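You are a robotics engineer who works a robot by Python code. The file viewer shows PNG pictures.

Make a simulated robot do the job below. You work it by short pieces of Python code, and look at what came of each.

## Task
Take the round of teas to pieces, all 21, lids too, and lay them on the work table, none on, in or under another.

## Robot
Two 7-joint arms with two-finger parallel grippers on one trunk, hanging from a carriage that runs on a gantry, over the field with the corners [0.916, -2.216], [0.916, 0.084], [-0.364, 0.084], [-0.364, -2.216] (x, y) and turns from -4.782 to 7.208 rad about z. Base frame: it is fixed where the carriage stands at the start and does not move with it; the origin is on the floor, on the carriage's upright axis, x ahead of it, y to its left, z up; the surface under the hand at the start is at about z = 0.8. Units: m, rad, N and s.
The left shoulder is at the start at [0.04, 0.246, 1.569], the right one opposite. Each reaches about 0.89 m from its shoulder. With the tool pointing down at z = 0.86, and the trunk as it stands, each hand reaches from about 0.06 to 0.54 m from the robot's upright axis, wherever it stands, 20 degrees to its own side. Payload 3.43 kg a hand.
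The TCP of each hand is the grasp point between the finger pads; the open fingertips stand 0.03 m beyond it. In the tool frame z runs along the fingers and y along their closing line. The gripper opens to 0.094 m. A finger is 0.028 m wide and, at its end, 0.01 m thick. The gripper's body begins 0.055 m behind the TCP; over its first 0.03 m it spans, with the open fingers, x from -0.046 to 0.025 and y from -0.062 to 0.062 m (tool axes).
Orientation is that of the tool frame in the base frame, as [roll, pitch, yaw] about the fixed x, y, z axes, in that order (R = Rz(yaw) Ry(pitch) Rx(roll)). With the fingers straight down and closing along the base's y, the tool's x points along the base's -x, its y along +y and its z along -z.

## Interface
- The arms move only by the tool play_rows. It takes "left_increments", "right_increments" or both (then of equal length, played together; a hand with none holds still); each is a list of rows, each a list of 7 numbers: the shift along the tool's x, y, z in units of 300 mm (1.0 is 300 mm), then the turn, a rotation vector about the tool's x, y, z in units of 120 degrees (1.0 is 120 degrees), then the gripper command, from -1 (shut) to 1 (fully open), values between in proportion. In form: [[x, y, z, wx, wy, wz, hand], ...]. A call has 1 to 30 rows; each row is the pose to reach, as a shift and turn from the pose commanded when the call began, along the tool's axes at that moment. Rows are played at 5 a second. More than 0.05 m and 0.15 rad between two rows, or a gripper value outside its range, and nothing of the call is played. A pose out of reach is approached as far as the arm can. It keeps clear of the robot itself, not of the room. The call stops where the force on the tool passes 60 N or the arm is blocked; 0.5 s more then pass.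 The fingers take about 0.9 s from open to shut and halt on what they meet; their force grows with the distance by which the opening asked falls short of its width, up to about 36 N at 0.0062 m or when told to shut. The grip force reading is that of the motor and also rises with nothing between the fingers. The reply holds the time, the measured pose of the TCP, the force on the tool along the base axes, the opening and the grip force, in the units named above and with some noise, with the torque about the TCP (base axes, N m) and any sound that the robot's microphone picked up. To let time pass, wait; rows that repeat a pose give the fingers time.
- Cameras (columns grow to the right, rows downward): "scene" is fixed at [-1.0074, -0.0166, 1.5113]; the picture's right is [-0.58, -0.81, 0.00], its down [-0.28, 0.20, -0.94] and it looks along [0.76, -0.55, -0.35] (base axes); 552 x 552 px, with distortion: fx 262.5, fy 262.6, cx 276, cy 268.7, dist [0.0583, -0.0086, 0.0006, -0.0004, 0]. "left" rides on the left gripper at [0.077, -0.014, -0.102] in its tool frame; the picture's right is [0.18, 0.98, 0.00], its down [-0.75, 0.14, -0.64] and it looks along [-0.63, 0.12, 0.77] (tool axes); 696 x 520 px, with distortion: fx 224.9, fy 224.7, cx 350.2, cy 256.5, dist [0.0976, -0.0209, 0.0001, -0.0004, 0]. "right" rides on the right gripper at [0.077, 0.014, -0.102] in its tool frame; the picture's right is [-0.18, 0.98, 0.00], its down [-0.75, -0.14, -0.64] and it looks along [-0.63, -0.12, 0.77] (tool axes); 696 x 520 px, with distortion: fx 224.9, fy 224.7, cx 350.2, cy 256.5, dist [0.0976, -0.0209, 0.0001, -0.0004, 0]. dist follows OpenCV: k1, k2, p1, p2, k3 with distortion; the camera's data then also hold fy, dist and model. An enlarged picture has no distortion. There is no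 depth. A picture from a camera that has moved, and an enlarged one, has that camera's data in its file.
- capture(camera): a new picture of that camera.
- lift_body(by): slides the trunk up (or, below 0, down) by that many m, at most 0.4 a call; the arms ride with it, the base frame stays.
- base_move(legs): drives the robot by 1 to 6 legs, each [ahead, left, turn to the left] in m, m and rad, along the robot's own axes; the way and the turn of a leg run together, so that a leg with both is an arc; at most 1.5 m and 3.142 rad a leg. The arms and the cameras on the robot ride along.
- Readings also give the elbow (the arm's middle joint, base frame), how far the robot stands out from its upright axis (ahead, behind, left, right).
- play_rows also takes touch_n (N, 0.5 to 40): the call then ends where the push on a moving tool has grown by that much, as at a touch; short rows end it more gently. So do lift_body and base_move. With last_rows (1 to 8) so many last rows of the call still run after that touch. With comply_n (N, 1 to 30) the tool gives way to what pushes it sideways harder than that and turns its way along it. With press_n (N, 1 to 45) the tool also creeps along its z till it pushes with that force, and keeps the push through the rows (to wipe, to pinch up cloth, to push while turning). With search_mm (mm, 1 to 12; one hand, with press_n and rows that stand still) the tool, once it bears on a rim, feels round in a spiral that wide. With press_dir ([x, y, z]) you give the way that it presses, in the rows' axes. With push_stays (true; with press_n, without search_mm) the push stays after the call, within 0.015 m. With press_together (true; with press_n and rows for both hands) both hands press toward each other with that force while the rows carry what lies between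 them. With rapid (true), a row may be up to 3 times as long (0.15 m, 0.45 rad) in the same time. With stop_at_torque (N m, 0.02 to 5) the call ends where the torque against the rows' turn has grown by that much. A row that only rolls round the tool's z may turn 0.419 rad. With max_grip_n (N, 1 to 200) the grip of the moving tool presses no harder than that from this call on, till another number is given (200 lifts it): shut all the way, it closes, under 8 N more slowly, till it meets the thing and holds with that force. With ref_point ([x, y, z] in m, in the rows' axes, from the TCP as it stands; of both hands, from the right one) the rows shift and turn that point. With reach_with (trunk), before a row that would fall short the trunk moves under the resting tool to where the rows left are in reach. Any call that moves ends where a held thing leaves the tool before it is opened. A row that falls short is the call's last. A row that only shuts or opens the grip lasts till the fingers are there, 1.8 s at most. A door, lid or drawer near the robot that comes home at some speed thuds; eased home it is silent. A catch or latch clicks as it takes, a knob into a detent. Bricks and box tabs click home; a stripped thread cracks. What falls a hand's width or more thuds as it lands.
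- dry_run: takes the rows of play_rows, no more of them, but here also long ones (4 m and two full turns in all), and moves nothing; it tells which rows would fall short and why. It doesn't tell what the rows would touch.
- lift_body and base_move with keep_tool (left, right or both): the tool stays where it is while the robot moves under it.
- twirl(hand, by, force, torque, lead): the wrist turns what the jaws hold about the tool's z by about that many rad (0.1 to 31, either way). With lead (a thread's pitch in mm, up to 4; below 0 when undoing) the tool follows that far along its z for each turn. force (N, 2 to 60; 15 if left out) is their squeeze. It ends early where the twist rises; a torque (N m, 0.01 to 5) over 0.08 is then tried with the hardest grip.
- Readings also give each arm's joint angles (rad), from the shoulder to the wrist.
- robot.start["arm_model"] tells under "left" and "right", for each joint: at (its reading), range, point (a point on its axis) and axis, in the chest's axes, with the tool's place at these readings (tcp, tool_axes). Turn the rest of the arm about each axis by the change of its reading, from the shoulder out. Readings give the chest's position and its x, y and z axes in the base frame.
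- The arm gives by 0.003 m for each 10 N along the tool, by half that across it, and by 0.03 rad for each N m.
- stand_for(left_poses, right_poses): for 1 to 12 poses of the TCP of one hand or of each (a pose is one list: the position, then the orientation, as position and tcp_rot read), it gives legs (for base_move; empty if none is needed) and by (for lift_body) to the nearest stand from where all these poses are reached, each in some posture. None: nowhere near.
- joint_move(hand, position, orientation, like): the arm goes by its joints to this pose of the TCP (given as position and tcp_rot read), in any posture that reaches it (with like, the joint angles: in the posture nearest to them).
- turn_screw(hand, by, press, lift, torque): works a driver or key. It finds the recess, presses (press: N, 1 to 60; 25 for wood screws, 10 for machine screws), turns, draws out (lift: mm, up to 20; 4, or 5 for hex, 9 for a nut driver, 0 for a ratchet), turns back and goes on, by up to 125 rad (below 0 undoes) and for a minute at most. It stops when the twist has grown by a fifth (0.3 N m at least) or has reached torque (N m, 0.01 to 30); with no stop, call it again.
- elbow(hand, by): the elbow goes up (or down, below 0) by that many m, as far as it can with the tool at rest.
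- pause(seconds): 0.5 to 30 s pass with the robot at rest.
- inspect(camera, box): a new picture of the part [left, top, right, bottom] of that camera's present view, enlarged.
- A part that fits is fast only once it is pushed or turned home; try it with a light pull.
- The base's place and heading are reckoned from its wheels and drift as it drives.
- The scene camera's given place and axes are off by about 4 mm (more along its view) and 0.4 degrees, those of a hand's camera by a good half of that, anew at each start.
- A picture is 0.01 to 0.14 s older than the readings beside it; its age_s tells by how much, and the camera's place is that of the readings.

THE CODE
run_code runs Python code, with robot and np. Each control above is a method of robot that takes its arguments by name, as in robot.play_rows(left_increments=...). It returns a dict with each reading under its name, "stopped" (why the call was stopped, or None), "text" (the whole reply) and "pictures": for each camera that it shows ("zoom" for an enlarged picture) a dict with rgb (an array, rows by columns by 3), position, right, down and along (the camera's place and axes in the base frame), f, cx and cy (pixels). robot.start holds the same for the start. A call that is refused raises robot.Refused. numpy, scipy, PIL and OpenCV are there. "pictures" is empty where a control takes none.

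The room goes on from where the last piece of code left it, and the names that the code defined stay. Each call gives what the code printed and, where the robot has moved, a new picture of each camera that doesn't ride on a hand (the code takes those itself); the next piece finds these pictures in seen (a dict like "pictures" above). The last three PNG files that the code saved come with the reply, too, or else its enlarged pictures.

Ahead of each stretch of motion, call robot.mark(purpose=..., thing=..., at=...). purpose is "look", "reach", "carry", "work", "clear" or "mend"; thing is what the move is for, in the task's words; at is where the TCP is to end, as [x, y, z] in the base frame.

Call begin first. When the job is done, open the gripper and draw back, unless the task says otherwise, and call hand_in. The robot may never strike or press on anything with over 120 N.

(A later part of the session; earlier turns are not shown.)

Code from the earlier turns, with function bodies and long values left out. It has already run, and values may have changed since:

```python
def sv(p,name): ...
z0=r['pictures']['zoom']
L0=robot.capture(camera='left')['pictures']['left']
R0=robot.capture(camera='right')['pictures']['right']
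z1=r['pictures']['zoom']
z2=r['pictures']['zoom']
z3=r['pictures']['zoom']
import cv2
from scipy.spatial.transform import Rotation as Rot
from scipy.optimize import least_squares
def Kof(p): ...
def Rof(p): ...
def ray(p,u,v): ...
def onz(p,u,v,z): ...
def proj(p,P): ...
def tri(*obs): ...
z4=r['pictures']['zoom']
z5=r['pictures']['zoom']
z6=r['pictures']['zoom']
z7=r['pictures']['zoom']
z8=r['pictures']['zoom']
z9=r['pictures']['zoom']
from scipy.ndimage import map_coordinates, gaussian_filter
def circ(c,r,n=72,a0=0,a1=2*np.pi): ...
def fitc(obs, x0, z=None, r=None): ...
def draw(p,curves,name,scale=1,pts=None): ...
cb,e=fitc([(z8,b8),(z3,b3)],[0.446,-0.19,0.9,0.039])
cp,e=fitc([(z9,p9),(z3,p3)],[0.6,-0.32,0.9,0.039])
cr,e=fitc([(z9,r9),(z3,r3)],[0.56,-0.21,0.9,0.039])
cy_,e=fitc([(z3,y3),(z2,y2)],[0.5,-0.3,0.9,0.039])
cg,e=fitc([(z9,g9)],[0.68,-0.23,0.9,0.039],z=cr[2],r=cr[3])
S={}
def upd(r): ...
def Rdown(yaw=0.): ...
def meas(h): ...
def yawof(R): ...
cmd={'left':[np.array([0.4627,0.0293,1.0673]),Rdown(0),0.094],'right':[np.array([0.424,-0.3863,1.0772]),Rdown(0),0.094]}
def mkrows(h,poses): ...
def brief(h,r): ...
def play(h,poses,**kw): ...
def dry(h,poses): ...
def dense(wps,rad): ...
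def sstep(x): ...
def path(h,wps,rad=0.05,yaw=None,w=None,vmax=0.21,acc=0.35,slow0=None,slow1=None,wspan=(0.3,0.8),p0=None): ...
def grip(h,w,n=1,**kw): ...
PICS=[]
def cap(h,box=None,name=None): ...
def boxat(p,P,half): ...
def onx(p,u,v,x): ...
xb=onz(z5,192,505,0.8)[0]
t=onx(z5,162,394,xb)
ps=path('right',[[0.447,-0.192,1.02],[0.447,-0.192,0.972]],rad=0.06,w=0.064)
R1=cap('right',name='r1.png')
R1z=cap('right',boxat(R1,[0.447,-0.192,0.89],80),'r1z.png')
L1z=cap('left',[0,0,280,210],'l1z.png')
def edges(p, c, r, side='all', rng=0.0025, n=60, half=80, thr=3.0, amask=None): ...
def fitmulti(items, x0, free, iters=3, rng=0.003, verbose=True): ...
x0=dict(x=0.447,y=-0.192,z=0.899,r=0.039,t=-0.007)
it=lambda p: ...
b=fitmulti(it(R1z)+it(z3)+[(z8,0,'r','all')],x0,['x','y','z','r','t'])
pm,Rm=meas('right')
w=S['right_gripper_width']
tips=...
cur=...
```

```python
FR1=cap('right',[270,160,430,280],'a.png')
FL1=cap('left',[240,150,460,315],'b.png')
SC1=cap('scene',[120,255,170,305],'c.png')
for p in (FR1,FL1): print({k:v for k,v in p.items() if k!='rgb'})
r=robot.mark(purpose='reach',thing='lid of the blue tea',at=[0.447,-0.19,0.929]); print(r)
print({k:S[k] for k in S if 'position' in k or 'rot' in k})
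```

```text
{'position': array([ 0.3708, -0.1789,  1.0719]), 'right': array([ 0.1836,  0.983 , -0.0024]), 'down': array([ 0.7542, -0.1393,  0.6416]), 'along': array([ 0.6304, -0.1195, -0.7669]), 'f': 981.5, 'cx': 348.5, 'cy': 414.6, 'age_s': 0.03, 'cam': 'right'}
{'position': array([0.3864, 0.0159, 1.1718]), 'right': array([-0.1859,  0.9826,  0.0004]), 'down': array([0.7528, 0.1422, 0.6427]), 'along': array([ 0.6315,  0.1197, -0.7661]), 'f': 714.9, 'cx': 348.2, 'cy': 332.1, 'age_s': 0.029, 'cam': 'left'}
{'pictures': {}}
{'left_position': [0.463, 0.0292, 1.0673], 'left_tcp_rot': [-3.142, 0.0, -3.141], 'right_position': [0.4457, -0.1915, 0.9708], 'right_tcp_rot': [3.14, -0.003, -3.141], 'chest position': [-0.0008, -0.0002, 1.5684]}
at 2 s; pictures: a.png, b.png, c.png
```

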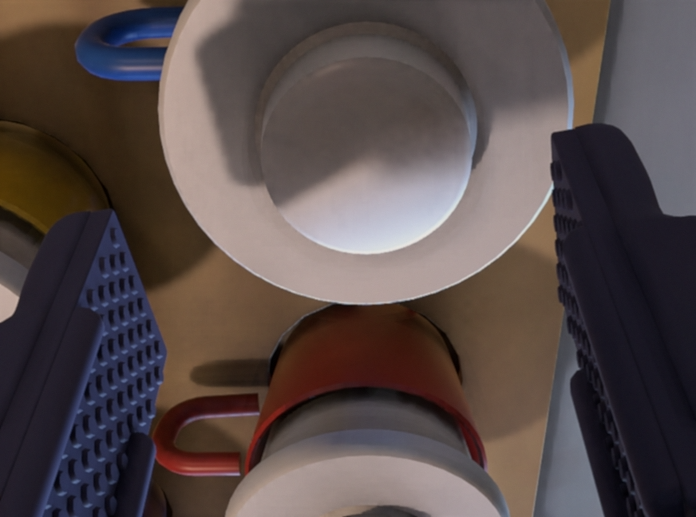

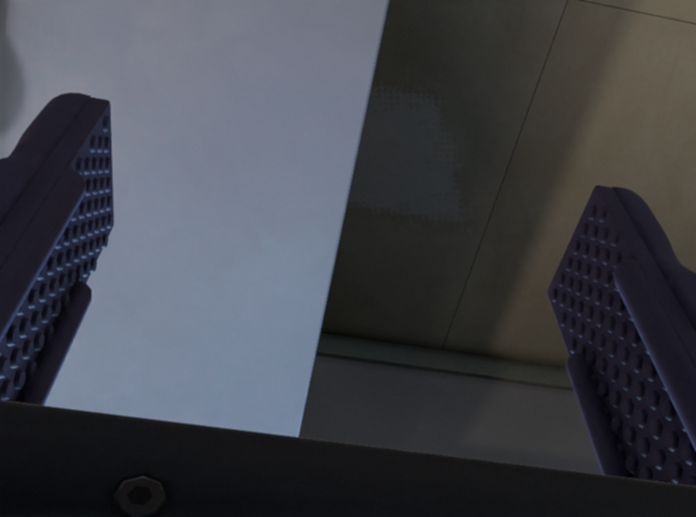

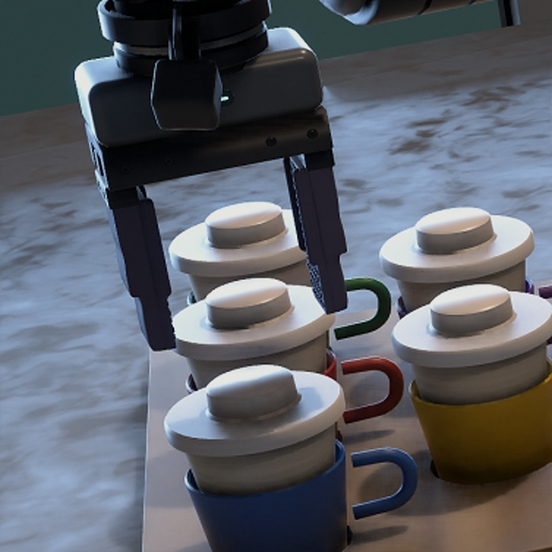

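```python
for p in (z0,z1,z4,z5,z6,z7): p['cam']='scene'
for p in (L0,z2,z8,z9): p['cam']='left'
for p in (R0,z3): p['cam']='right'
CORR={c:np.zeros(6) for c in('left','right','scene')}
def fix(p,cc=None):
    c=(CORR if cc is None else cc)[p['cam']]; R=Rof(p); q=dict(p); q['position']=np.array(p['position'])+R@c[:3]
    R2=R@Rot.from_rotvec(c[3:]).as_matrix(); q['right'],q['down'],q['along']=R2.T; return q
def nrm(p,pts):
    K,D=Kof(p); n=cv2.undistortPointsIter(np.array(pts,float).reshape(-1,1,2),K,D,None,None,(3,50,1e-9))[:,0]
    d=np.c_[n,np.ones(len(n))]; return d/np.linalg.norm(d,axis=1)[:,None]
def campose(p,cc):
    c=cc[p['cam']]; R=Rof(p); return np.array(p['position'])+R@c[:3],R@Rot.from_rotvec(c[3:]).as_matrix()
pR,RR=meas('right'); pL,RL=meas('left')
fing=[(FR1,pR,RR,0.064,[(1,-1,112,210),(-1,-1,166,352),(1,1,552,134),(-1,1,558,290)]),
      (FL1,pL,RL,0.094,[(1,-1,109,101),(-1,-1,114,224),(1,1,596,186),(-1,1,549,293)]),
      (SC1,pR,RR,0.064,[(-1,1,175,347)])]
fing=fing[:2]
# lid edges, found per picture from a per-picture fit
lids0={'b':cb,'r':cr,'g':cg,'y':cy_,'p':cp}
eobs=[]
def addlid(p,k,sides):
    c=lids0[k]; x=fitmulti([(p,dz,0.0392,sd) for dz,sd in sides],dict(x=c[0],y=c[1],z=0.8968),['x','y'],verbose=False,rng=0.003)
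    for dz,sd in sides:
        pts=edges(p,[x['x'],x['y'],x['z']+dz],0.0392,sd,rng=0.0015)
        if pts: eobs.append((p,k,dz<0,nrm(p,pts),pts))
fn=[(0,'far'),(-0.0068,'near')]
addlid(R1z,'b',fn); addlid(z3,'b',fn); addlid(z8,'b',[(0,'all')]); addlid(z9,'r',[(0,'all')]); addlid(z9,'p',[(0,'all')]); addlid(z3,'p',fn); addlid(z3,'y',fn)
pobs=[('NL',z3,551,38),('NL',R1,423,88.5),('NL',L1z,553,90),('NL',z1,71,367),('NR',z3,132,45),('NR',R1,149,88),('NR',z1,520,278),('FR',z3,122,480),('FR',z1,452,72)]
names=['NL','NR','FR']; lk=['b','r','y','p']
def unpack(v):
    cc={c:v[6*i:6*i+6] for i,c in enumerate(('left','right','scene'))}; k=18
    L={n:v[k+2*i:k+2*i+2] for i,n in enumerate(lk)}; k+=8
    T={n:np.r_[v[k+2*i:k+2*i+2],v[k+6]] for i,n in enumerate(names)}; k+=7
    return cc,L,T,v[k:]
def res(v,split=False):
    cc,L,T,(zl,rl,tl,fa,fz,fy)=unpack(v); out=[]
    for c in cc:
        s=2 if c=='scene' else 1; out.append(np.r_[cc[c][:3]/(0.0016*s),cc[c][3:]/(0.003*s)])
    out.append(np.array([(fz-0.03)/0.001,fy/0.0007,(tl+0.0068)/0.001]))
    for p,pt,Rt,w,fs in fing:
        o,R=campose(p,cc)
        for sx,sy,u,vv in fs:
            X=pt+Rt@np.array([sx*fa,sy*(w/2+fy),fz]); d=R@nrm(p,[(u,vv)])[0]; out.append(np.cross(d,X-o)/0.0004)
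    for n,p,u,vv in pobs:
        o,R=campose(p,cc); d=R@nrm(p,[(u,vv)])[0]; out.append(np.cross(d,T[n]-o)/(0.0012 if p['cam']=='scene' else 0.0008))
    for p,k,low,dn,_ in eobs:
        o,R=campose(p,cc); D=dn@R.T; P=o+D*((zl+low*tl-o[2])/D[:,2])[:,None]
        out.append((np.hypot(*(P[:,:2]-L[k]).T)-rl)/0.0012)
    return out if split else np.concatenate(out)
v0=np.r_[np.zeros(18),np.concatenate([lids0[k][:2] for k in lk]),0.401,-0.119,0.361,-0.356,0.70,-0.415,0.818,0.897,0.039,-0.007,0.012,0.03,0]
s=least_squares(res,v0,loss='soft_l1',x_scale=0.001); cc,L,T,rest=unpack(s.x)
print(cc);print(L);print(T);print(rest)
print([round(float(np.sqrt(np.mean(e**2))),2) for e in res(s.x,True)])
cov=np.linalg.inv(s.jac.T@s.jac); print(np.sqrt(np.diag(cov))[18:])
```

```text
{'left': array([-0.0009, -0.0004,  0.0077,  0.0022, -0.0045,  0.0058]), 'right': array([ 0.0023,  0.    ,  0.0004,  0.0019,  0.001 , -0.0005]), 'scene': array([ 0.    ,  0.0017,  0.0002, -0.0036, -0.0025, -0.0023])}
{'b': array([ 0.4484, -0.1884]), 'r': array([ 0.5666, -0.2089]), 'y': array([ 0.4901, -0.3004]), 'p': array([ 0.6078, -0.3204])}
{'NL': array([ 0.4022, -0.1159,  0.8155]), 'NR': array([ 0.3619, -0.3533,  0.8155]), 'FR': array([ 0.713 , -0.4124,  0.8155])}
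[ 0.8961  0.0384 -0.0095  0.0131  0.0285 -0.0001]
[2.24, 0.67, 0.4, 1.79, 0.52, 0.37, 0.44, 0.77, 0.88, 0.77, 0.42, 0.62, 0.22, 1.04, 0.3, 0.35, 0.48, 0.37, 0.43, 0.14, 0.34, 0.26, 0.54, 0.3, 0.39, 0.33, 0.41, 0.42, 0.38, 0.61, 0.46, 0.36]
[0.001  0.0004 0.0012 0.0005 0.0011 0.0005 0.0014 0.0006 0.0011 0.0007 0.0013 0.0009 0.0023 0.0011 0.0018 0.0015 0.0001 0.0006 0.0003 0.0015 0.0004]
at 2 s; pictures: none, as the robot has not moved
```

```python
CORR={k:np.array(v) for k,v in cc.items()}
def comp(h): return cmd[h][0]-meas(h)[0]
tg=np.array([0.4484,-0.1884,0.9280])+comp('right')
ps=path('right',[tg+[0,0,0.02],tg],rad=0.01,w=0.056,vmax=0.08,slow1=(0.01,0.025),wspan=(0,1))
r=play('right',ps)
A=cap('right',[270,160,430,280]); B=cap('scene',[130,278,162,310],'b.png'); C=cap('left',[20,20,200,155],'c.png')
cur=[circ([0.4484,-0.1884,0.8961],0.0384),circ([0.4484,-0.1884,0.9065],0.019)]
draw(fix(A),cur,'a.png',1.3)
```

```text
t=3.5 right p=[ 0.4509 -0.189   0.929 ] yaw=0.0 tilt=0.2 w=0.056 gf=0.0 F=[-0.1, 0.1, 0.0] stop=None
   | right joints allow a turn about the tool's z of: [1.047, -5.76]
at 4 s; pictures: scene, b.png, c.png, a.png
```

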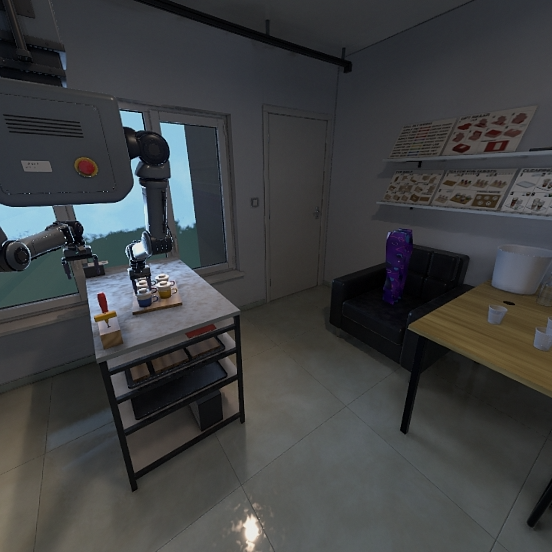

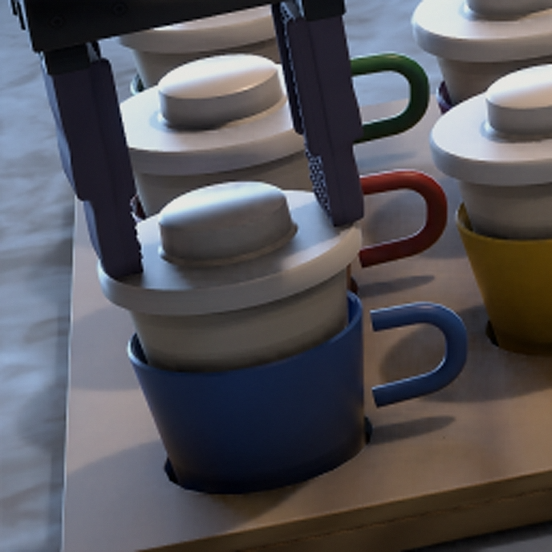

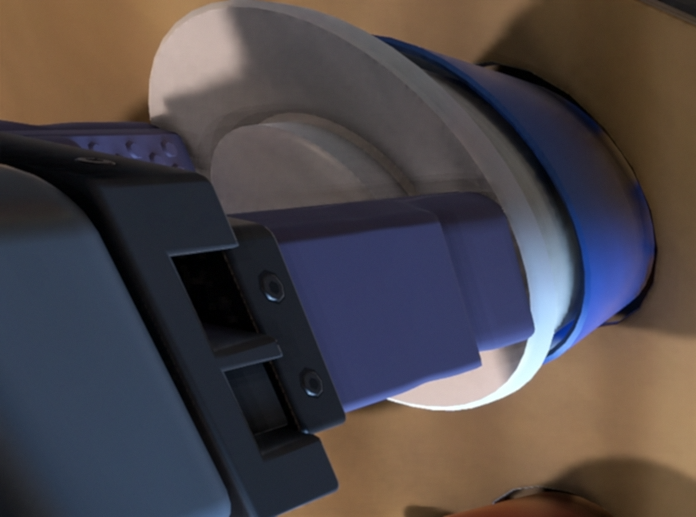

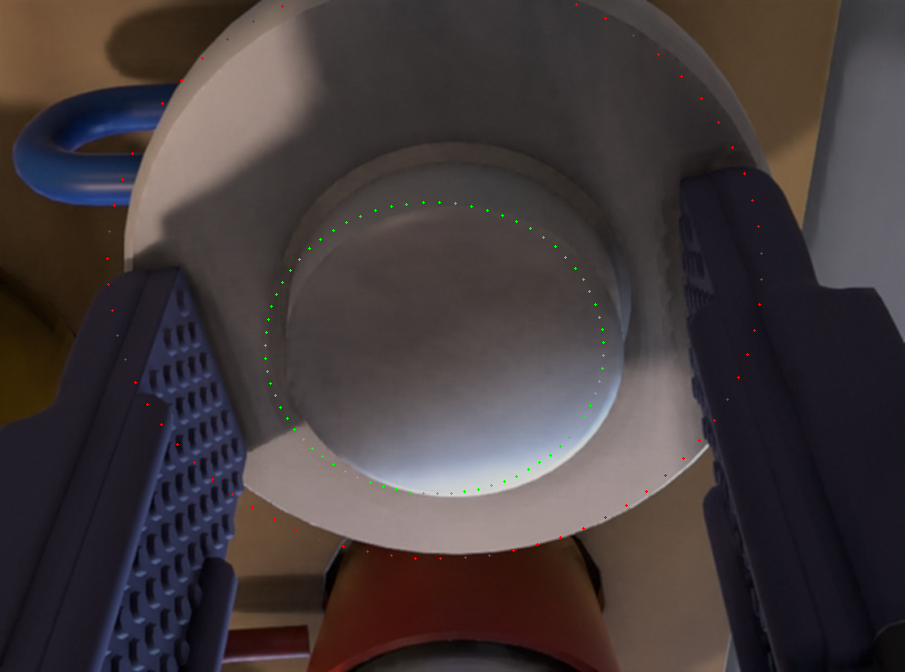

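```python
def tipcurves(h):
    pm,Rm=meas(h); w=S[h+'_gripper_width']
    return [np.array([pm+Rm@np.array([x,sg*w/2,0.0285]) for x in np.linspace(-.0131,.0131,15)]) for sg in(1,-1)]
A=cap('right',[250,130,450,280]); Af=fix(A)
print(A['position'],A['right'],A['down'],A['along'],A['f'],A['cx'],A['cy'],meas('right')[0],S['right_joint angles'],S['right_elbow'])
x=fitmulti([(Af,0,0.0384,(110,250)),(Af,-0.0095,0.0384,'near')],dict(x=0.4484,y=-0.187,z=0.8961),['x','y'])
x=fitmulti([(Af,0,0.0384,(110,250)),(Af,-0.0095,0.0384,'near')],dict(x=0.4484,y=-0.187,z=0.8961),['x','y','z'])
c=[x['x'],x['y'],x['z']]
draw(Af,[circ(c,0.0384),circ(np.array(c)+[0,0,0.0105],0.019)]+tipcurves('right'),'a.png',1.4)
```

```text
[ 0.3729 -0.1745  1.0302] [0.1855 0.9826 0.0002] [ 0.7539 -0.1425  0.6413] [ 0.6303 -0.1188 -0.7673] 792.7 348.5 434.3 [ 0.4509 -0.189   0.929 ] [0.113, -0.033, -0.131, 1.211, 0.077, -1.33, 0.059] [0.1084, -0.2292, 1.2369]
{'x': 0.448, 'y': -0.1862, 'z': 0.8961} [(24, 0.1), (27, 0.18)]
{'x': 0.4481, 'y': -0.1862, 'z': 0.896} [(24, 0.09), (27, 0.18)]
at 4 s; pictures: a.png
```

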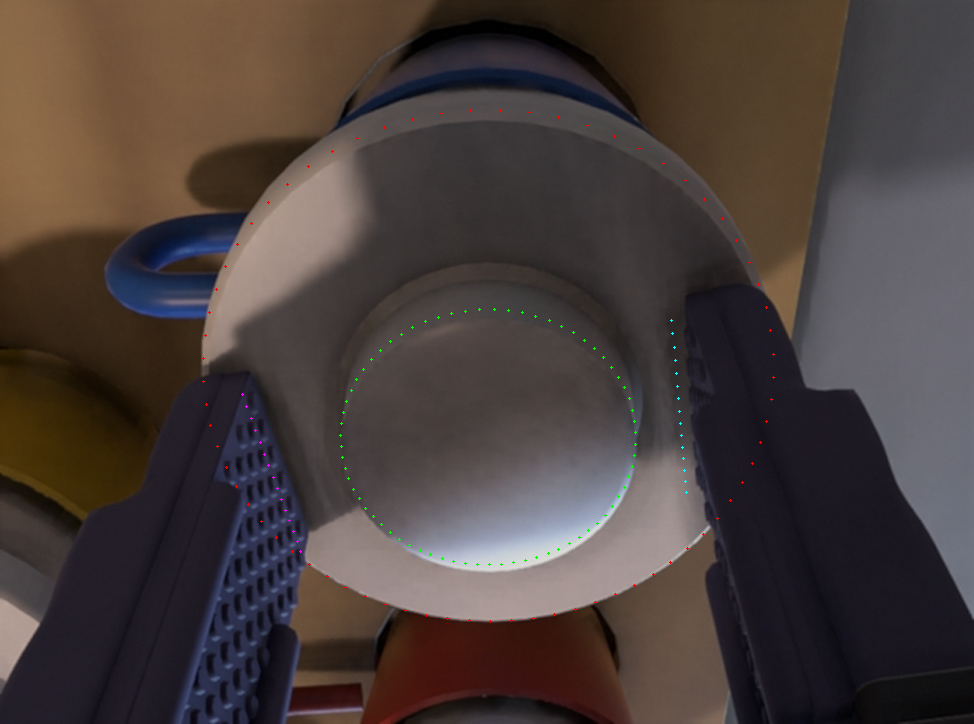

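```python
for i in range(3):
    r=robot.capture(camera='right'); p=r['pictures']['right']
    print({k:v for k,v in r.items() if k not in('pictures','text')}); print(p['position'],p['right'],p['along'])
print(r['text'])
print(cmd['right'][0])
```

```text
{'stopped': None, 'taken': ''}
[ 0.3729 -0.1745  1.0302] [0.1855 0.9826 0.0002] [ 0.6303 -0.1188 -0.7673]
{'stopped': None, 'taken': ''}
[ 0.3729 -0.1745  1.0302] [0.1855 0.9826 0.0002] [ 0.6303 -0.1188 -0.7673]
{'stopped': None, 'taken': ''}
[ 0.3729 -0.1745  1.0302] [0.1855 0.9826 0.0002] [ 0.6303 -0.1188 -0.7673]
taken
[ 0.4497 -0.1889  0.9292]
at 4 s; pictures: none, as the robot has not moved
```

```python
r=robot.dry_run(right_increments=[[0,0,0,0,0,0,0.19]]); print({k:v for k,v in r.items() if k!='pictures'})
for p in (R0,R1,R1z,FR1,A): 
    print(p['position'],p['right'],p['down'],p['along'])
# arm model FK
AM=robot.start['arm_model']
def fk(h,q):
    m=AM[h]; P=np.array(m['tcp']); R=np.array(m['tool_axes']).T
    for i in range(6,-1,-1):
        Ri=Rot.from_rotvec(np.array(m['axis'][i])/np.linalg.norm(m['axis'][i])*(q[i]-m['at'][i])).as_matrix(); o=np.array(m['point'][i]); P=o+Ri@(P-o); R=Ri@R
    return P,R
print(fk('right',S['right_joint angles'])[0]+S['chest position'],S['chest position'],S['right_tcp_rot'])
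```

```text
{'stopped': None, 'text': 'every row is in reach', 'every row is in reach': ''}
[ 0.3479 -0.3744  1.1783] [ 0.1838  0.9829 -0.0001] [ 0.7537 -0.1408  0.642 ] [ 0.6311 -0.1181 -0.7667]
[ 0.3708 -0.1789  1.0719] [ 0.1836  0.983  -0.0024] [ 0.7542 -0.1393  0.6416] [ 0.6304 -0.1195 -0.7669]
[ 0.3708 -0.1789  1.0719] [ 0.1836  0.983  -0.0024] [ 0.7542 -0.1393  0.6416] [ 0.6304 -0.1195 -0.7669]
[ 0.3708 -0.1789  1.0719] [ 0.1836  0.983  -0.0024] [ 0.7542 -0.1393  0.6416] [ 0.6304 -0.1195 -0.7669]
[ 0.3729 -0.1745  1.0302] [0.1855 0.9826 0.0002] [ 0.7539 -0.1425  0.6413] [ 0.6303 -0.1188 -0.7673]
[ 0.4479 -0.1894  0.9281] [-0.0008, -0.0002, 1.5684] [3.14, -0.003, -3.141]
at 4 s; pictures: scene
```

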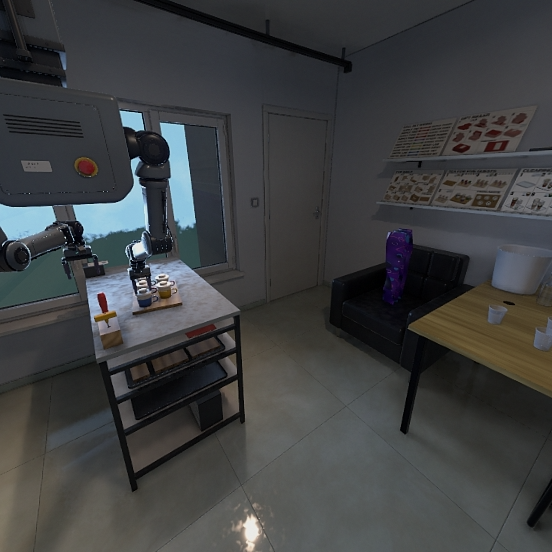

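```python
MOUNT={}
for h,p,pt,Rt in (('right',FR1,pR,RR),('left',FL1,pL,RL)):
    q=fix(p); MOUNT[h]=(Rt.T@(q['position']-pt),Rt.T@Rof(q)); print(h,MOUNT[h][0])
_cap=cap
def cap(h,box=None,name=None):
    p=_cap(h,box,name)
    if h=='scene': return fix(p)
    pt,Rt=meas(h); q=dict(p); q['given']=p['position']; q['position']=pt+Rt@MOUNT[h][0]; q['right'],q['down'],q['along']=(Rt@MOUNT[h][1]).T; q['tcp']=(pt,Rt)
    return q
r=grip('right',0.0,max_grip_n=12)
robot.mark(purpose='carry',thing='lid of the blue tea',at=[0.195,-0.19,0.845])
ps=path('right',[cmd['right'][0]+[0,0,0.055]],vmax=0.1,slow0=(0.012,0.035))
r=play('right',ps)
A=cap('right',[250,100,450,280],'a.png'); B=cap('scene',[125,268,169,312],'b.png'); C=cap('left',[20,20,200,155],'c.png')
```

```text
right [ 0.0745  0.015  -0.1006]
left [ 0.0719 -0.0132 -0.0983]
t=5.6 right p=[ 0.4509 -0.1891  0.929 ] yaw=0.0 tilt=0.2 w=0.0372 gf=10.4 F=[1.2, 0.3, 0.2] stop=None
   | right joints allow a turn about the tool's z of: [1.047, -5.76]
t=7.1 right p=[ 0.4496 -0.1878  0.9846] yaw=0.0 tilt=0.1 w=0.0371 gf=10.1 F=[0.7, -0.4, -0.6] stop=None
   | right joints allow a turn about the tool's z of: [1.92, -5.76]
at 7 s; pictures: scene, a.png, b.png, c.png
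```

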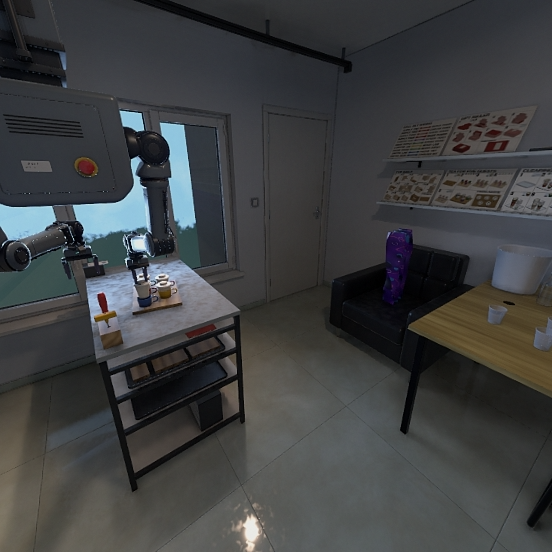

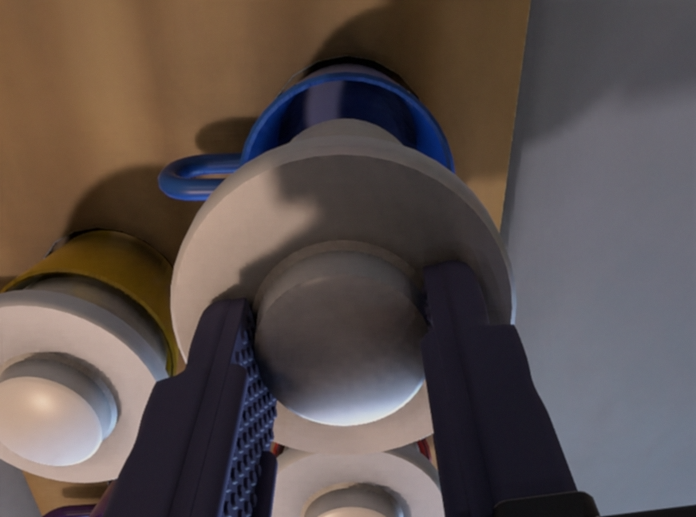

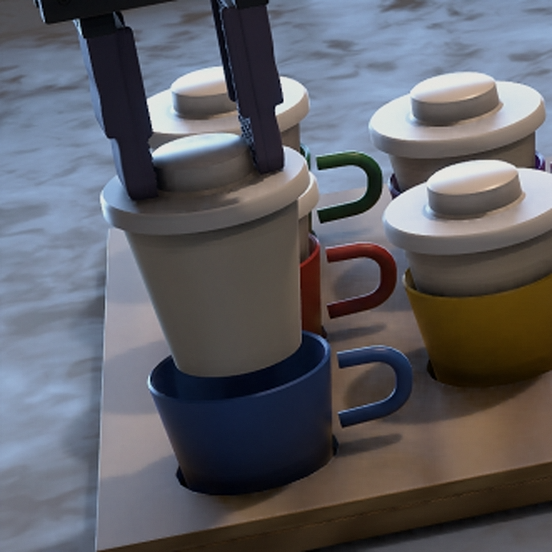

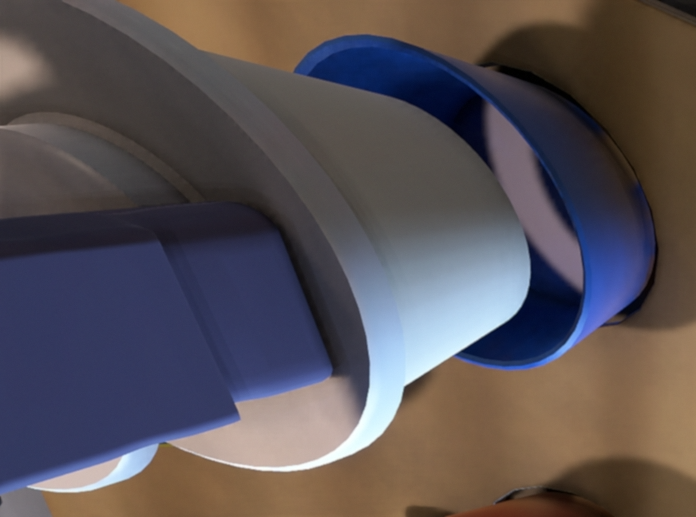

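```python
C2=cap('left',[125,25,205,125],'a.png')
A2=cap('right',[300,110,400,185],'b.png')
def dist_ax(p,u,v,c):
    o,d=ray(p,u,v); n=np.array([-d[1],d[0]]); n/=np.linalg.norm(n); t=((np.array(c[:2])-o[:2])@d[:2])/(d[:2]@d[:2]); return float(n@(o[:2]-np.array(c[:2]))),float(o[2]+t*d[2])
pm,Rm=meas('right')
x=fitmulti([(A,0,0.0384,(-70,70)),(C,0,0.0384,(10,120))],dict(x=0.447,y=-0.187,z=0.951),['x','y','z'])
c=[x['x'],x['y']]
for nm,a,b in (('lid',(101,207),(309,173)),('cup top',(126,238),(299,212)),('cup bot',(171,362),(301,345)),('holder rim',(149,385),(332,355)),('holder low',(181,470),(333,448))):
    l,r_=dist_ax(B,*a,c),dist_ax(B,*b,c); print(nm,'dia',round(abs(l[0]-r_[0]),4),'off',round((l[0]+r_[0])/2,4),'z',round((l[1]+r_[1])/2,4))
cur=[circ([*c,x['z']],0.0384),circ([*c,x['z']-0.009],0.0384),circ([*c,0.877],0.0245),circ([0.448,-0.1884,0.864],0.0345),circ([0.448,-0.1884,0.8155],0.030)]
draw(B,cur,'c.png',1.6)
```

```text
{'x': 0.4488, 'y': -0.1881, 'z': 0.9464} [(28, 0.1)]
lid dia 0.079 off 0.0021 z 0.9436
cup top dia 0.0659 off 0.002 z 0.9273
cup bot dia 0.05 off 0.0026 z 0.867
holder rim dia 0.071 off 0.0019 z 0.8592
holder low dia 0.0594 off 0.0023 z 0.8161
at 7 s; pictures: a.png, b.png, c.png
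```

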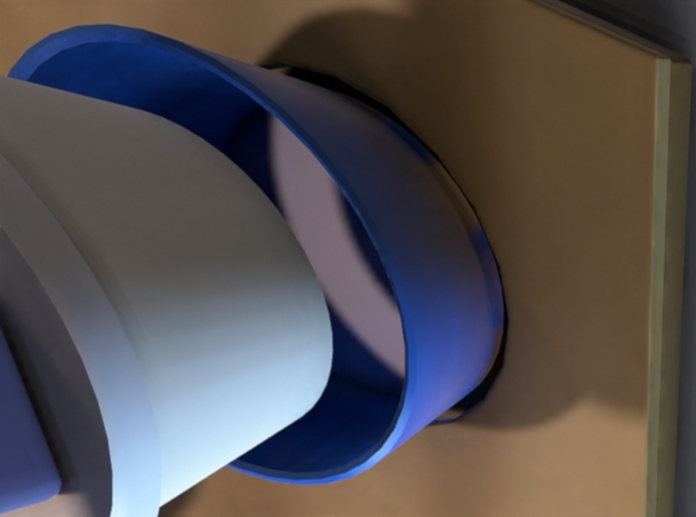

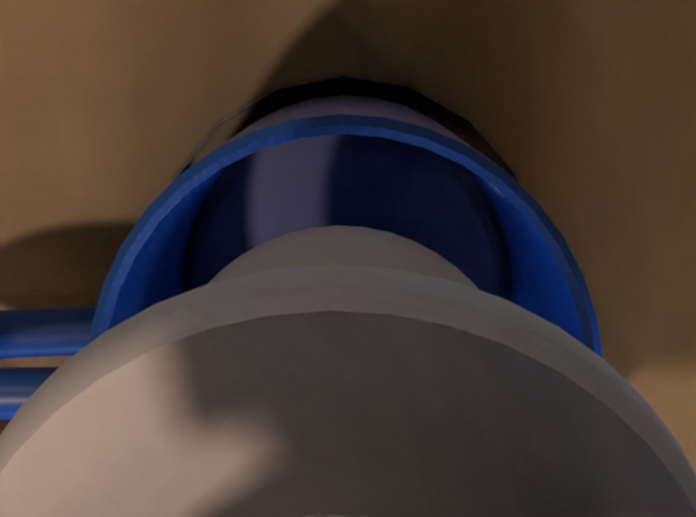

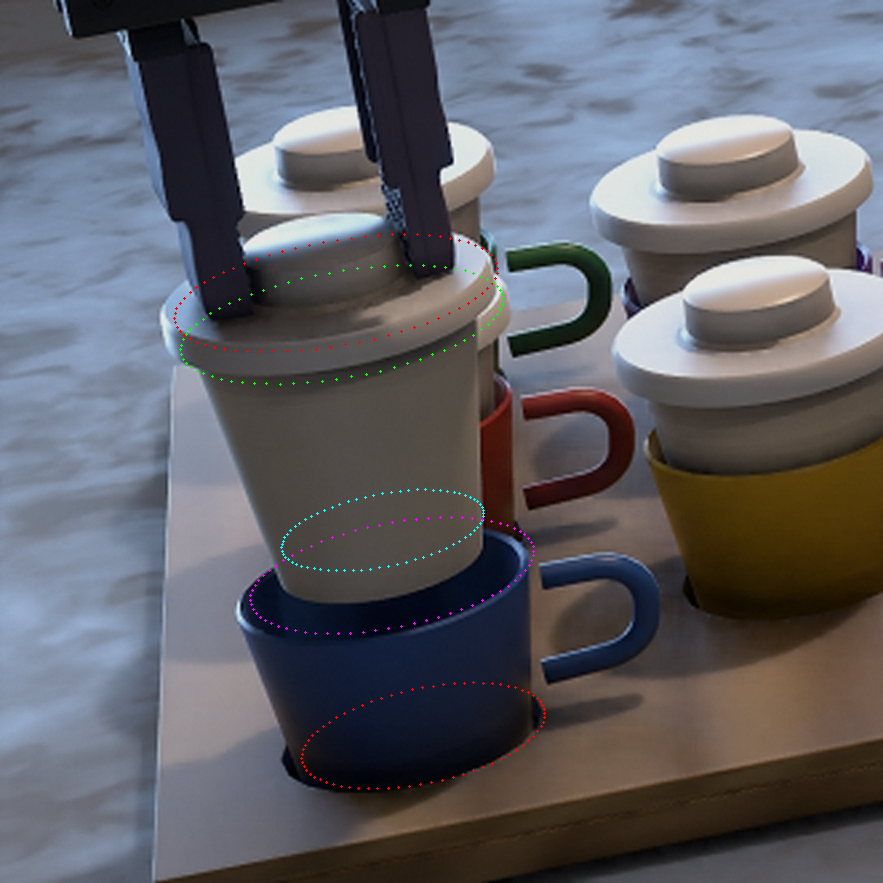

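```python
def fkall(h,q):
    m=AM[h]; R=np.eye(3); t=np.zeros(3); pts=[];axs=[]
    for i in range(7):
        o=np.array(m['point'][i]); a=np.array(m['axis'][i]); a=a/np.linalg.norm(a)
        pts.append(R@o+t); axs.append(R@a)
        Ri=Rot.from_rotvec(a*(q[i]-m['at'][i])).as_matrix(); t=t+R@(o-Ri@o); R=R@Ri
    return R@np.array(m['tcp'])+t,R@np.array(m['tool_axes']).T,np.array(pts),np.array(axs)
def ik(h,p,R,chest,q0,hd=0.,pull=0.02):
    Rz=Rot.from_euler('z',hd).as_matrix(); pl=Rz.T@(np.array(p)-chest); Rl=Rz.T@R
    rg=np.array(AM[h]['range']); mid=rg.mean(1); half=(rg[:,1]-rg[:,0])/2
    def f(q):
        P,Q,_,_=fkall(h,q); return np.r_[(P-pl)*10,Rot.from_matrix(Rl.T@Q).as_rotvec()*2,pull*((q-mid)/half)**3]
    s=least_squares(f,np.clip(q0,rg[:,0]+.03,rg[:,1]-.03),bounds=(rg[:,0]+.02,rg[:,1]-.02),max_nfev=60)
    P,Q,pts,_=fkall(h,s.x)
    return s.x,np.linalg.norm(P-pl)+0.1*np.linalg.norm(s.fun[3:6]),float(np.min(np.minimum(s.x-rg[:,0],rg[:,1]-s.x))),pts@Rz.T+chest
def Rside(psi,th):
    psi,th=np.radians(psi),np.radians(th)
    z=np.array([np.cos(psi)*np.cos(th),np.sin(psi)*np.cos(th),-np.sin(th)]); y=np.array([-np.sin(psi),np.cos(psi),0]); return np.c_[np.cross(y,z),y,z]
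print(Rside(0,90))
qL=np.array(S['left_joint angles']); qR=np.array(S['right_joint angles'])
for H in (1.45,1.38):
  for by in (-0.05,-0.15):
    for psi in (-85,-65):
      for dx in (0.15,0.3,0.45,0.55):
        q,e,m,pts=ik('left',[dx,0.005,0.842],Rside(psi,22),np.array([0,by,H]),qL)
        print(H,by,psi,dx,'err %.3f margin %.2f'%(e,m),np.round(q,2),np.round(pts[3],2))
```

```text
[[-1. -0.  0.]
 [ 0.  1.  0.]
 [-0.  0. -1.]]
1.45 -0.05 -85 0.15 err 0.000 margin 0.99 [-0.16  0.69 -1.    1.52 -0.43  0.36 -0.09] [0.01 0.39 1.17]
1.45 -0.05 -85 0.3 err 0.000 margin 0.88 [ 0.17  0.58 -1.01  1.28 -0.59  0.43  0.03] [0.11 0.36 1.16]
1.45 -0.05 -85 0.45 err 0.000 margin 0.66 [ 0.59  0.33 -1.26  0.7  -0.63  0.73  0.12] [0.23 0.28 1.18]
1.45 -0.05 -85 0.55 err 0.029 margin 0.15 [ 0.76  0.06 -1.78  0.18  0.    1.05  0.8 ] [0.27 0.19 1.2 ]
1.45 -0.05 -65 0.15 err 0.000 margin 0.91 [-0.24  0.71 -1.16  1.57  0.12  0.35  0.12] [-0.01  0.39  1.18]
1.45 -0.05 -65 0.3 err 0.000 margin 0.91 [-0.15  0.51 -0.72  1.41 -0.4   0.28  0.03] [0.02 0.34 1.14]
1.45 -0.05 -65 0.45 err 0.000 margin 0.82 [ 0.3   0.42 -0.95  1.04 -0.39  0.41  0.24] [0.15 0.31 1.15]
1.45 -0.05 -65 0.55 err 0.000 margin 0.48 [ 0.64  0.22 -1.36  0.52 -0.14  0.7   0.6 ] [0.25 0.24 1.18]
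1.45 -0.15 -85 0.15 err 0.000 margin 1.01 [-0.14  0.88 -1.03  1.5  -0.4   0.57 -0.06] [0.02 0.34 1.21]
1.45 -0.15 -85 0.3 err 0.000 margin 0.83 [ 0.18  0.73 -1.02  1.24 -0.64  0.62 -0.  ] [0.11 0.3  1.19]
1.45 -0.15 -85 0.45 err 0.000 margin 0.65 [ 0.64  0.48 -1.43  0.68 -0.53  0.94  0.21] [0.23 0.22 1.2 ]
1.45 -0.15 -85 0.55 err 0.033 margin 0.15 [ 0.76  0.2  -1.77  0.18  0.    1.17  0.77] [0.27 0.13 1.2 ]
1.45 -0.15 -65 0.15 err 0.000 margin 0.94 [-0.21  0.9  -1.23  1.55  0.22  0.52  0.25] [0.   0.34 1.22]
1.45 -0.15 -65 0.3 err 0.000 margin 0.97 [-0.18  0.66 -0.63  1.39 -0.48  0.45  0.05] [0.01 0.29 1.17]
1.45 -0.15 -65 0.45 err 0.000 margin 0.86 [ 0.26  0.52 -0.77  0.98 -0.6   0.53  0.1 ] [0.14 0.25 1.16]
1.45 -0.15 -65 0.55 err 0.000 margin 0.44 [ 0.66  0.34 -1.42  0.47 -0.11  0.87  0.65] [0.24 0.18 1.19]
1.38 -0.05 -85 0.15 err 0.000 margin 0.70 [-0.25  0.81 -0.91  1.82 -0.43  0.23 -0.01] [-0.    0.43  1.13]
1.38 -0.05 -85 0.3 err 0.000 margin 0.91 [ 0.14  0.72 -0.98  1.59 -0.56  0.31  0.18] [0.09 0.4  1.11]
1.38 -0.05 -85 0.45 err 0.000 margin 0.83 [ 0.55  0.54 -1.14  1.14 -0.64  0.52  0.26] [0.21 0.34 1.13]
1.38 -0.05 -85 0.55 err 0.000 margin 0.58 [ 0.85  0.29 -1.53  0.61 -0.43  0.88  0.49] [0.29 0.26 1.16]
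1.38 -0.05 -65 0.15 err 0.000 margin 0.66 [-0.33  0.83 -1.09  1.86  0.1   0.2   0.1 ] [-0.03  0.43  1.14]
1.38 -0.05 -65 0.3 err 0.000 margin 0.80 [-0.17  0.67 -0.78  1.72 -0.29  0.15  0.19] [0.02 0.39 1.1 ]
1.38 -0.05 -65 0.45 err 0.000 margin 0.91 [ 0.18  0.5  -0.75  1.37 -0.51  0.2   0.26] [0.12 0.34 1.08]
1.38 -0.05 -65 0.55 err 0.000 margin 0.75 [ 0.47  0.35 -0.77  0.95 -0.64  0.31  0.2 ] [0.21 0.29 1.1 ]
1.38 -0.15 -85 0.15 err 0.000 margin 0.72 [-0.26  1.03 -0.92  1.79 -0.37  0.46  0.03] [0.01 0.37 1.19]
1.38 -0.15 -85 0.3 err 0.000 margin 0.76 [ 0.05  0.85 -0.8   1.55 -0.7   0.48  0.09] [0.07 0.34 1.14]
1.38 -0.15 -85 0.45 err 0.000 margin 0.65 [ 0.53  0.65 -1.06  1.06 -0.81  0.66  0.11] [0.2  0.28 1.14]
1.38 -0.15 -85 0.55 err 0.000 margin 0.53 [ 0.87  0.41 -1.64  0.57 -0.35  1.07  0.54] [0.29 0.2  1.17]
1.38 -0.15 -65 0.15 err 0.000 margin 0.67 [-0.35  1.05 -1.08  1.84  0.16  0.4   0.22] [-0.01  0.38  1.19]
1.38 -0.15 -65 0.3 err 0.000 margin 0.81 [-0.08  0.94 -0.95  1.71 -0.11  0.36  0.37] [0.04 0.36 1.16]
1.38 -0.15 -65 0.45 err 0.000 margin 0.93 [ 0.19  0.68 -0.74  1.35 -0.54  0.39  0.3 ] [0.11 0.29 1.11]
1.38 -0.15 -65 0.55 err 0.000 margin 0.66 [ 0.47  0.46 -0.68  0.87 -0.8   0.44  0.11] [0.2  0.23 1.11]
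at 7 s; pictures: none, as the robot has not moved
```

```python
from scipy.spatial.transform import Slerp
def path(h,wps,rad=0.05,yaw=None,R=None,w=None,vmax=0.21,acc=0.35,slow0=None,slow1=None,wat=0.3,rspan=None,wmax=0.66):
    P=dense([cmd[h][0]]+list(wps),rad); ds=np.linalg.norm(np.diff(P,axis=0),axis=1); s=np.r_[0,np.cumsum(ds)]
    hs=np.r_[0,np.cumsum(np.linalg.norm(np.diff(P[:,:2],axis=0),axis=1))]
    fr=hs/hs[-1] if hs[-1]>0.02 else s/s[-1]
    if rspan: fr=np.clip((s/s[-1]-rspan[0])/(rspan[1]-rspan[0]),0,1)
    R0=cmd[h][1]; R1=R if R is not None else (R0 if yaw is None else Rdown(yaw)); rv=Rot.from_matrix(R1@R0.T).as_rotvec(); ang=np.linalg.norm(rv)
    F=0.4*fr+0.6*sstep(fr)
    v=np.full(len(s),vmax); dy=np.abs(np.gradient(F*ang,s)); v=np.minimum(v,wmax/np.maximum(dy,1e-6))
    if slow0: v[s<slow0[0]]=np.minimum(v[s<slow0[0]],slow0[1])
    if slow1: m=s>s[-1]-slow1[0]; v[m]=np.minimum(v[m],slow1[1])
    v[0]=v[-1]=0
    for i in range(1,len(s)): v[i]=min(v[i],np.sqrt(v[i-1]**2+2*acc*ds[i-1]))
    for i in range(len(s)-2,-1,-1): v[i]=min(v[i],np.sqrt(v[i+1]**2+2*acc*ds[i]))
    t=np.r_[0,np.cumsum(2*ds/np.maximum(v[1:]+v[:-1],1e-4))]; n=max(1,int(np.ceil(t[-1]/0.2)))
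    si=np.interp(np.linspace(0,t[-1],n+1)[1:],t,s); w0=cmd[h][2]; w1=w0 if w is None else w
    return [(np.array([np.interp(x,s,P[:,k]) for k in range(3)]),Rot.from_rotvec(rv*np.interp(x,s,F)).as_matrix()@R0,w1 if x/s[-1]>=wat else w0) for x in si]
ZT=0.7985
def leftpose(c,psi,th=18,back=0.013,h=0.040):
    R=Rside(psi,th); return np.array([c[0],c[1],ZT+h])-back*R[:,2],R
CUPS=[(0.475,-0.005),(0.57,-0.005),(0.665,-0.005),(0.76,-0.005),(0.855,-0.005)]
for H in (1.42,1.40,1.38):
    ch=np.array([0,0,H]); print('H',H)
    for c,psi in ((CUPS[0],-72),(CUPS[1],-65)):
        q,e,m,pts=ik('left',*leftpose(c,psi),ch,qL); print(' L',c,'%.3f %.2f'%(e,m),np.round(q,2),np.round(pts[3],2))
    for p in ([0.475,-0.005,0.91],[0.57,-0.005,0.91],[0.57,-0.005,0.87],[0.448,-0.188,1.0],[0.30,-0.16,0.84],[0.29,-0.27,0.93],[0.28,-0.38,0.93],[0.21,-0.17,0.9],[0.40,-0.5,0.85],[0.51,-0.5,0.85]):
        q,e,m,pts=ik('right',p,Rdown(0),ch,qR); print(' R',p,'%.3f %.2f'%(e,m),np.round(q,2),np.round(pts[3],2))
pl,Rl=leftpose(CUPS[0],-72,back=0.06)
ps=path('left',[pl+[0,0,0.17]],R=Rl,rspan=(0,1)); print(len(ps),dry('left',ps))
```

```text
H 1.42
 L (0.475, -0.005) 0.000 0.68 [ 0.37  0.28 -0.79  0.9  -0.67  0.41  0.03] [0.18 0.32 1.12]
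 L (0.57, -0.005) 0.000 0.52 [ 0.66  0.17 -1.32  0.55 -0.13  0.67  0.59] [0.25 0.27 1.16]
 R [0.475, -0.005, 0.91] 0.000 0.25 [ 0.28 -0.15 -0.49  1.32  0.   -1.64  0.5 ] [ 0.16 -0.18  1.11]
 R [0.57, -0.005, 0.91] 0.000 0.23 [ 0.77 -0.17 -0.45  0.62 -0.82 -1.3   1.24] [ 0.29 -0.18  1.2 ]
 R [0.57, -0.005, 0.87] 0.000 0.20 [ 0.75 -0.2  -0.45  0.52 -0.5  -1.23  0.94] [ 0.28 -0.16  1.2 ]
 R [0.448, -0.188, 1.0] 0.000 0.05 [ 0.13  0.1  -0.29  1.84  0.35 -1.96 -0.04] [ 0.11 -0.27  1.09]
 R [0.3, -0.16, 0.84] 0.000 0.51 [-0.29  0.11 -0.2   1.8  -0.61 -1.48  0.83] [-0.03 -0.28  1.09]
 R [0.29, -0.27, 0.93] 0.000 0.26 [-0.39  0.18 -0.17  2.12  0.66 -1.74 -0.42] [-0.06 -0.3   1.1 ]
 R [0.28, -0.38, 0.93] 0.000 0.24 [-0.36  0.06  0.21  2.06  0.71 -1.77 -0.87] [-0.05 -0.27  1.09]
 R [0.21, -0.17, 0.9] 0.000 0.35 [-0.47  0.37 -0.61  2.16  0.72 -1.57 -0.02] [-0.08 -0.35  1.12]
 R [0.4, -0.5, 0.85] 0.000 0.53 [ 0.13  0.19  0.66  1.29 -0.78 -1.48  0.09] [ 0.11 -0.33  1.1 ]
 R [0.51, -0.5, 0.85] 0.000 0.67 [ 0.43  0.34  0.38  0.84 -0.55 -1.33  0.06] [ 0.2  -0.37  1.15]
H 1.4
 L (0.475, -0.005) 0.000 0.77 [ 0.39  0.37 -0.94  1.06 -0.52  0.41  0.22] [0.18 0.35 1.11]
 L (0.57, -0.005) 0.000 0.57 [ 0.58  0.17 -0.87  0.62 -0.57  0.49  0.15] [0.24 0.28 1.13]
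 R [0.475, -0.005, 0.91] 0.000 0.26 [ 0.29 -0.14 -0.56  1.36  0.29 -1.69  0.28] [ 0.16 -0.18  1.09]
 R [0.57, -0.005, 0.91] 0.000 0.23 [ 0.77 -0.17 -0.4   0.68 -0.91 -1.37  1.31] [ 0.29 -0.18  1.18]
 R [0.57, -0.005, 0.87] 0.000 0.22 [ 0.76 -0.18 -0.46  0.57 -0.69 -1.26  1.12] [ 0.29 -0.17  1.18]
 R [0.448, -0.188, 1.0] 0.004 0.02 [ 0.11 -0.01 -0.14  1.89  0.01 -1.99  0.14] [ 0.11 -0.24  1.07]
 R [0.3, -0.16, 0.84] 0.000 0.46 [-0.3   0.13 -0.43  1.87  0.54 -1.55 -0.09] [-0.03 -0.28  1.07]
 R [0.29, -0.27, 0.93] 0.000 0.21 [-0.38  0.22 -0.17  2.18  0.62 -1.8  -0.37] [-0.06 -0.31  1.08]
 R [0.28, -0.38, 0.93] 0.000 0.18 [-0.37  0.09  0.21  2.12  0.67 -1.83 -0.82] [-0.05 -0.28  1.07]
 R [0.21, -0.17, 0.9] 0.000 0.29 [-0.44  0.43 -0.66  2.22  0.72 -1.63  0.05] [-0.07 -0.37  1.1 ]
 R [0.4, -0.5, 0.85] 0.000 0.44 [ 0.15  0.09  0.52  1.4   0.55 -1.57 -1.07] [ 0.12 -0.29  1.07]
 R [0.51, -0.5, 0.85] 0.000 0.55 [ 0.52  0.15  0.47  0.91  0.65 -1.39 -1.12] [ 0.23 -0.31  1.12]
H 1.38
 L (0.475, -0.005) 0.000 0.74 [ 0.31  0.34 -0.73  1.13 -0.69  0.29  0.11] [0.16 0.34 1.08]
 L (0.57, -0.005) 0.000 0.61 [ 0.53  0.21 -0.76  0.77 -0.63  0.38  0.13] [0.23 0.29 1.1 ]
 R [0.475, -0.005, 0.91] 0.000 0.26 [ 0.31 -0.13 -0.6   1.41  0.41 -1.75  0.21] [ 0.17 -0.18  1.07]
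 R [0.57, -0.005, 0.91] 0.000 0.22 [ 0.74 -0.18 -0.32  0.76 -0.95 -1.47  1.31] [ 0.29 -0.17  1.16]
 R [0.57, -0.005, 0.87] 0.000 0.23 [ 0.77 -0.17 -0.45  0.62 -0.82 -1.3   1.24] [ 0.29 -0.18  1.16]
 R [0.448, -0.188, 1.0] 0.018 0.02 [ 0.1  -0.01 -0.14  1.94  0.   -1.99  0.14] [ 0.11 -0.24  1.05]
 R [0.3, -0.16, 0.84] 0.000 0.40 [-0.28  0.17 -0.47  1.93  0.57 -1.61 -0.07] [-0.03 -0.29  1.05]
 R [0.29, -0.27, 0.93] 0.000 0.15 [-0.38  0.24 -0.17  2.23  0.59 -1.86 -0.32] [-0.05 -0.32  1.06]
 R [0.28, -0.38, 0.93] 0.000 0.13 [-0.37  0.11  0.21  2.17  0.63 -1.88 -0.76] [-0.05 -0.29  1.06]
 R [0.21, -0.17, 0.9] 0.000 0.23 [-0.41  0.49 -0.7   2.28  0.71 -1.69  0.12] [-0.06 -0.39  1.09]
 R [0.4, -0.5, 0.85] 0.000 0.37 [ 0.13  0.11  0.49  1.46  0.53 -1.63 -1.03] [ 0.11 -0.3   1.05]
 R [0.51, -0.5, 0.85] 0.000 0.53 [ 0.49  0.16  0.42  0.99  0.67 -1.47 -1.11] [ 0.22 -0.31  1.1 ]
14 every row is in reach
at 7 s; pictures: scene
```

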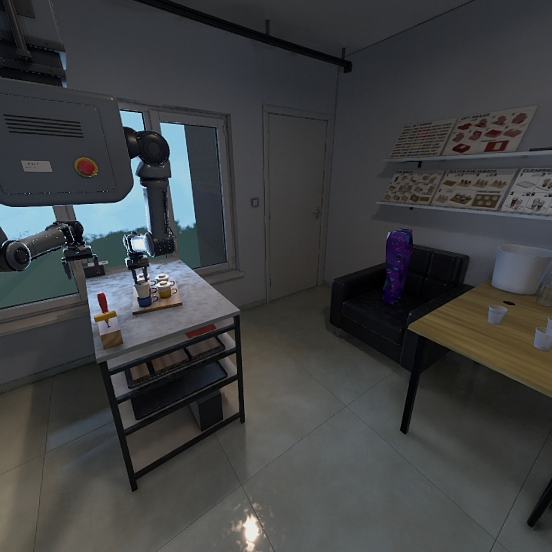

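```python
pl,Rl=leftpose(CUPS[0],-72,back=0.06)
robot.mark(purpose='reach',thing='cup of the blue tea',at=[float(x) for x in pl])
ps=path('left',[pl+[0,0,0.13]],R=Rl,rspan=(0,1))
r=play('left',ps)
Lw=cap('left',name='a.png')
print(S['left_elbow'],S['left_joint angles'],S['chest position'])
B=cap('scene',[40,200,200,360],'b.png')
```

```text
t=10.4 left p=[0.4579 0.0495 0.9888] yaw=-72.8 tilt=71.9 w=0.094 gf=0.1 F=[0.4, 0.0, -0.2] stop=None
   | left joints allow a turn about the tool's z of: [4.538, -4.014]
[0.161, 0.272, 1.2473] [0.269, 0.08, 0.0, 0.709, -1.201, -0.042, -0.548] [-0.0008, -0.0002, 1.5684]
at 10 s; pictures: scene, a.png, b.png
```

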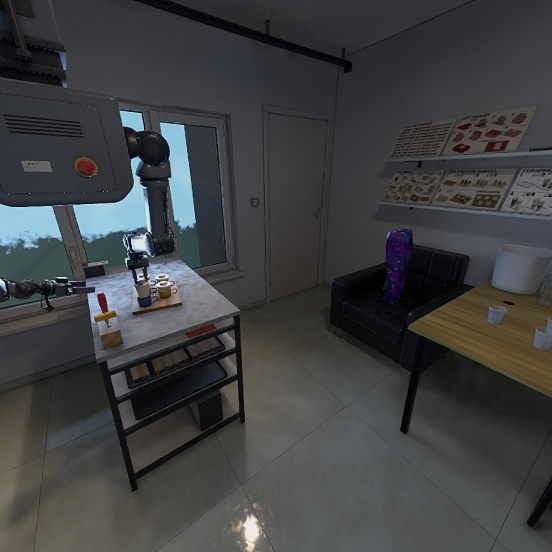

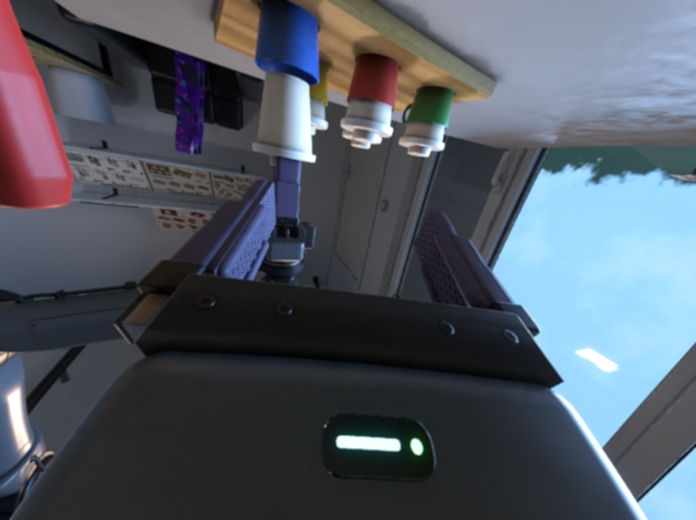

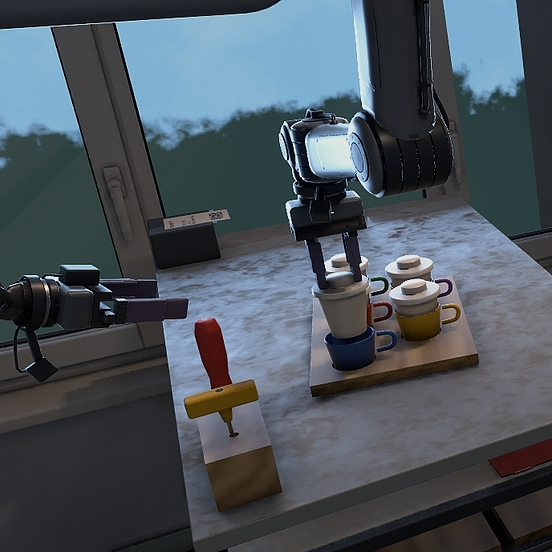

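```python
print('driver top',tri((Lw,36,207),(fix(z5),163,62)))
Lz=cap('left',[205,0,455,187],'a.png')
r=robot.lift_body(by=-0.13,keep_tool='right'); upd(r); brief('left',r); brief('right',r); print(S['chest position'],S['right_elbow'],S['right_joint angles'])
for h in('left','right'): print(h,cmd[h][0],meas(h)[0])
cmd['left'][0]=cmd['left'][0]+[0,0,-0.13]
Lw2=cap('left',name='b.png')
B=cap('scene',[40,200,200,360],'c.png')
```

```text
driver top (array([ 0.3162, -0.0091,  0.9939]), [0.0035, 0.0035])
t=12.4 left p=[0.4569 0.0487 0.8957] yaw=-72.6 tilt=71.9 w=0.094 gf=0.0 F=[-0.1, -0.1, -0.4] stop=None
   | right hand out of reach, approached as far as the arm can: row 1
t=12.4 right p=[ 0.45   -0.1875  0.9839] yaw=0.0 tilt=0.1 w=0.0371 gf=9.9 F=[0.3, 0.3, -0.4] stop=None
   | right hand out of reach, approached as far as the arm can: row 1
[-0.0001, 0.0, 1.4769] [0.0926, -0.2447, 1.1394] [0.066, 0.005, -0.171, 1.684, 0.093, -1.751, 0.079]
left [0.4574 0.0493 0.987 ] [0.4569 0.0487 0.8957]
right [ 0.4497 -0.1889  0.9842] [ 0.45   -0.1875  0.9839]
at 12 s; pictures: scene, a.png, b.png, c.png
```

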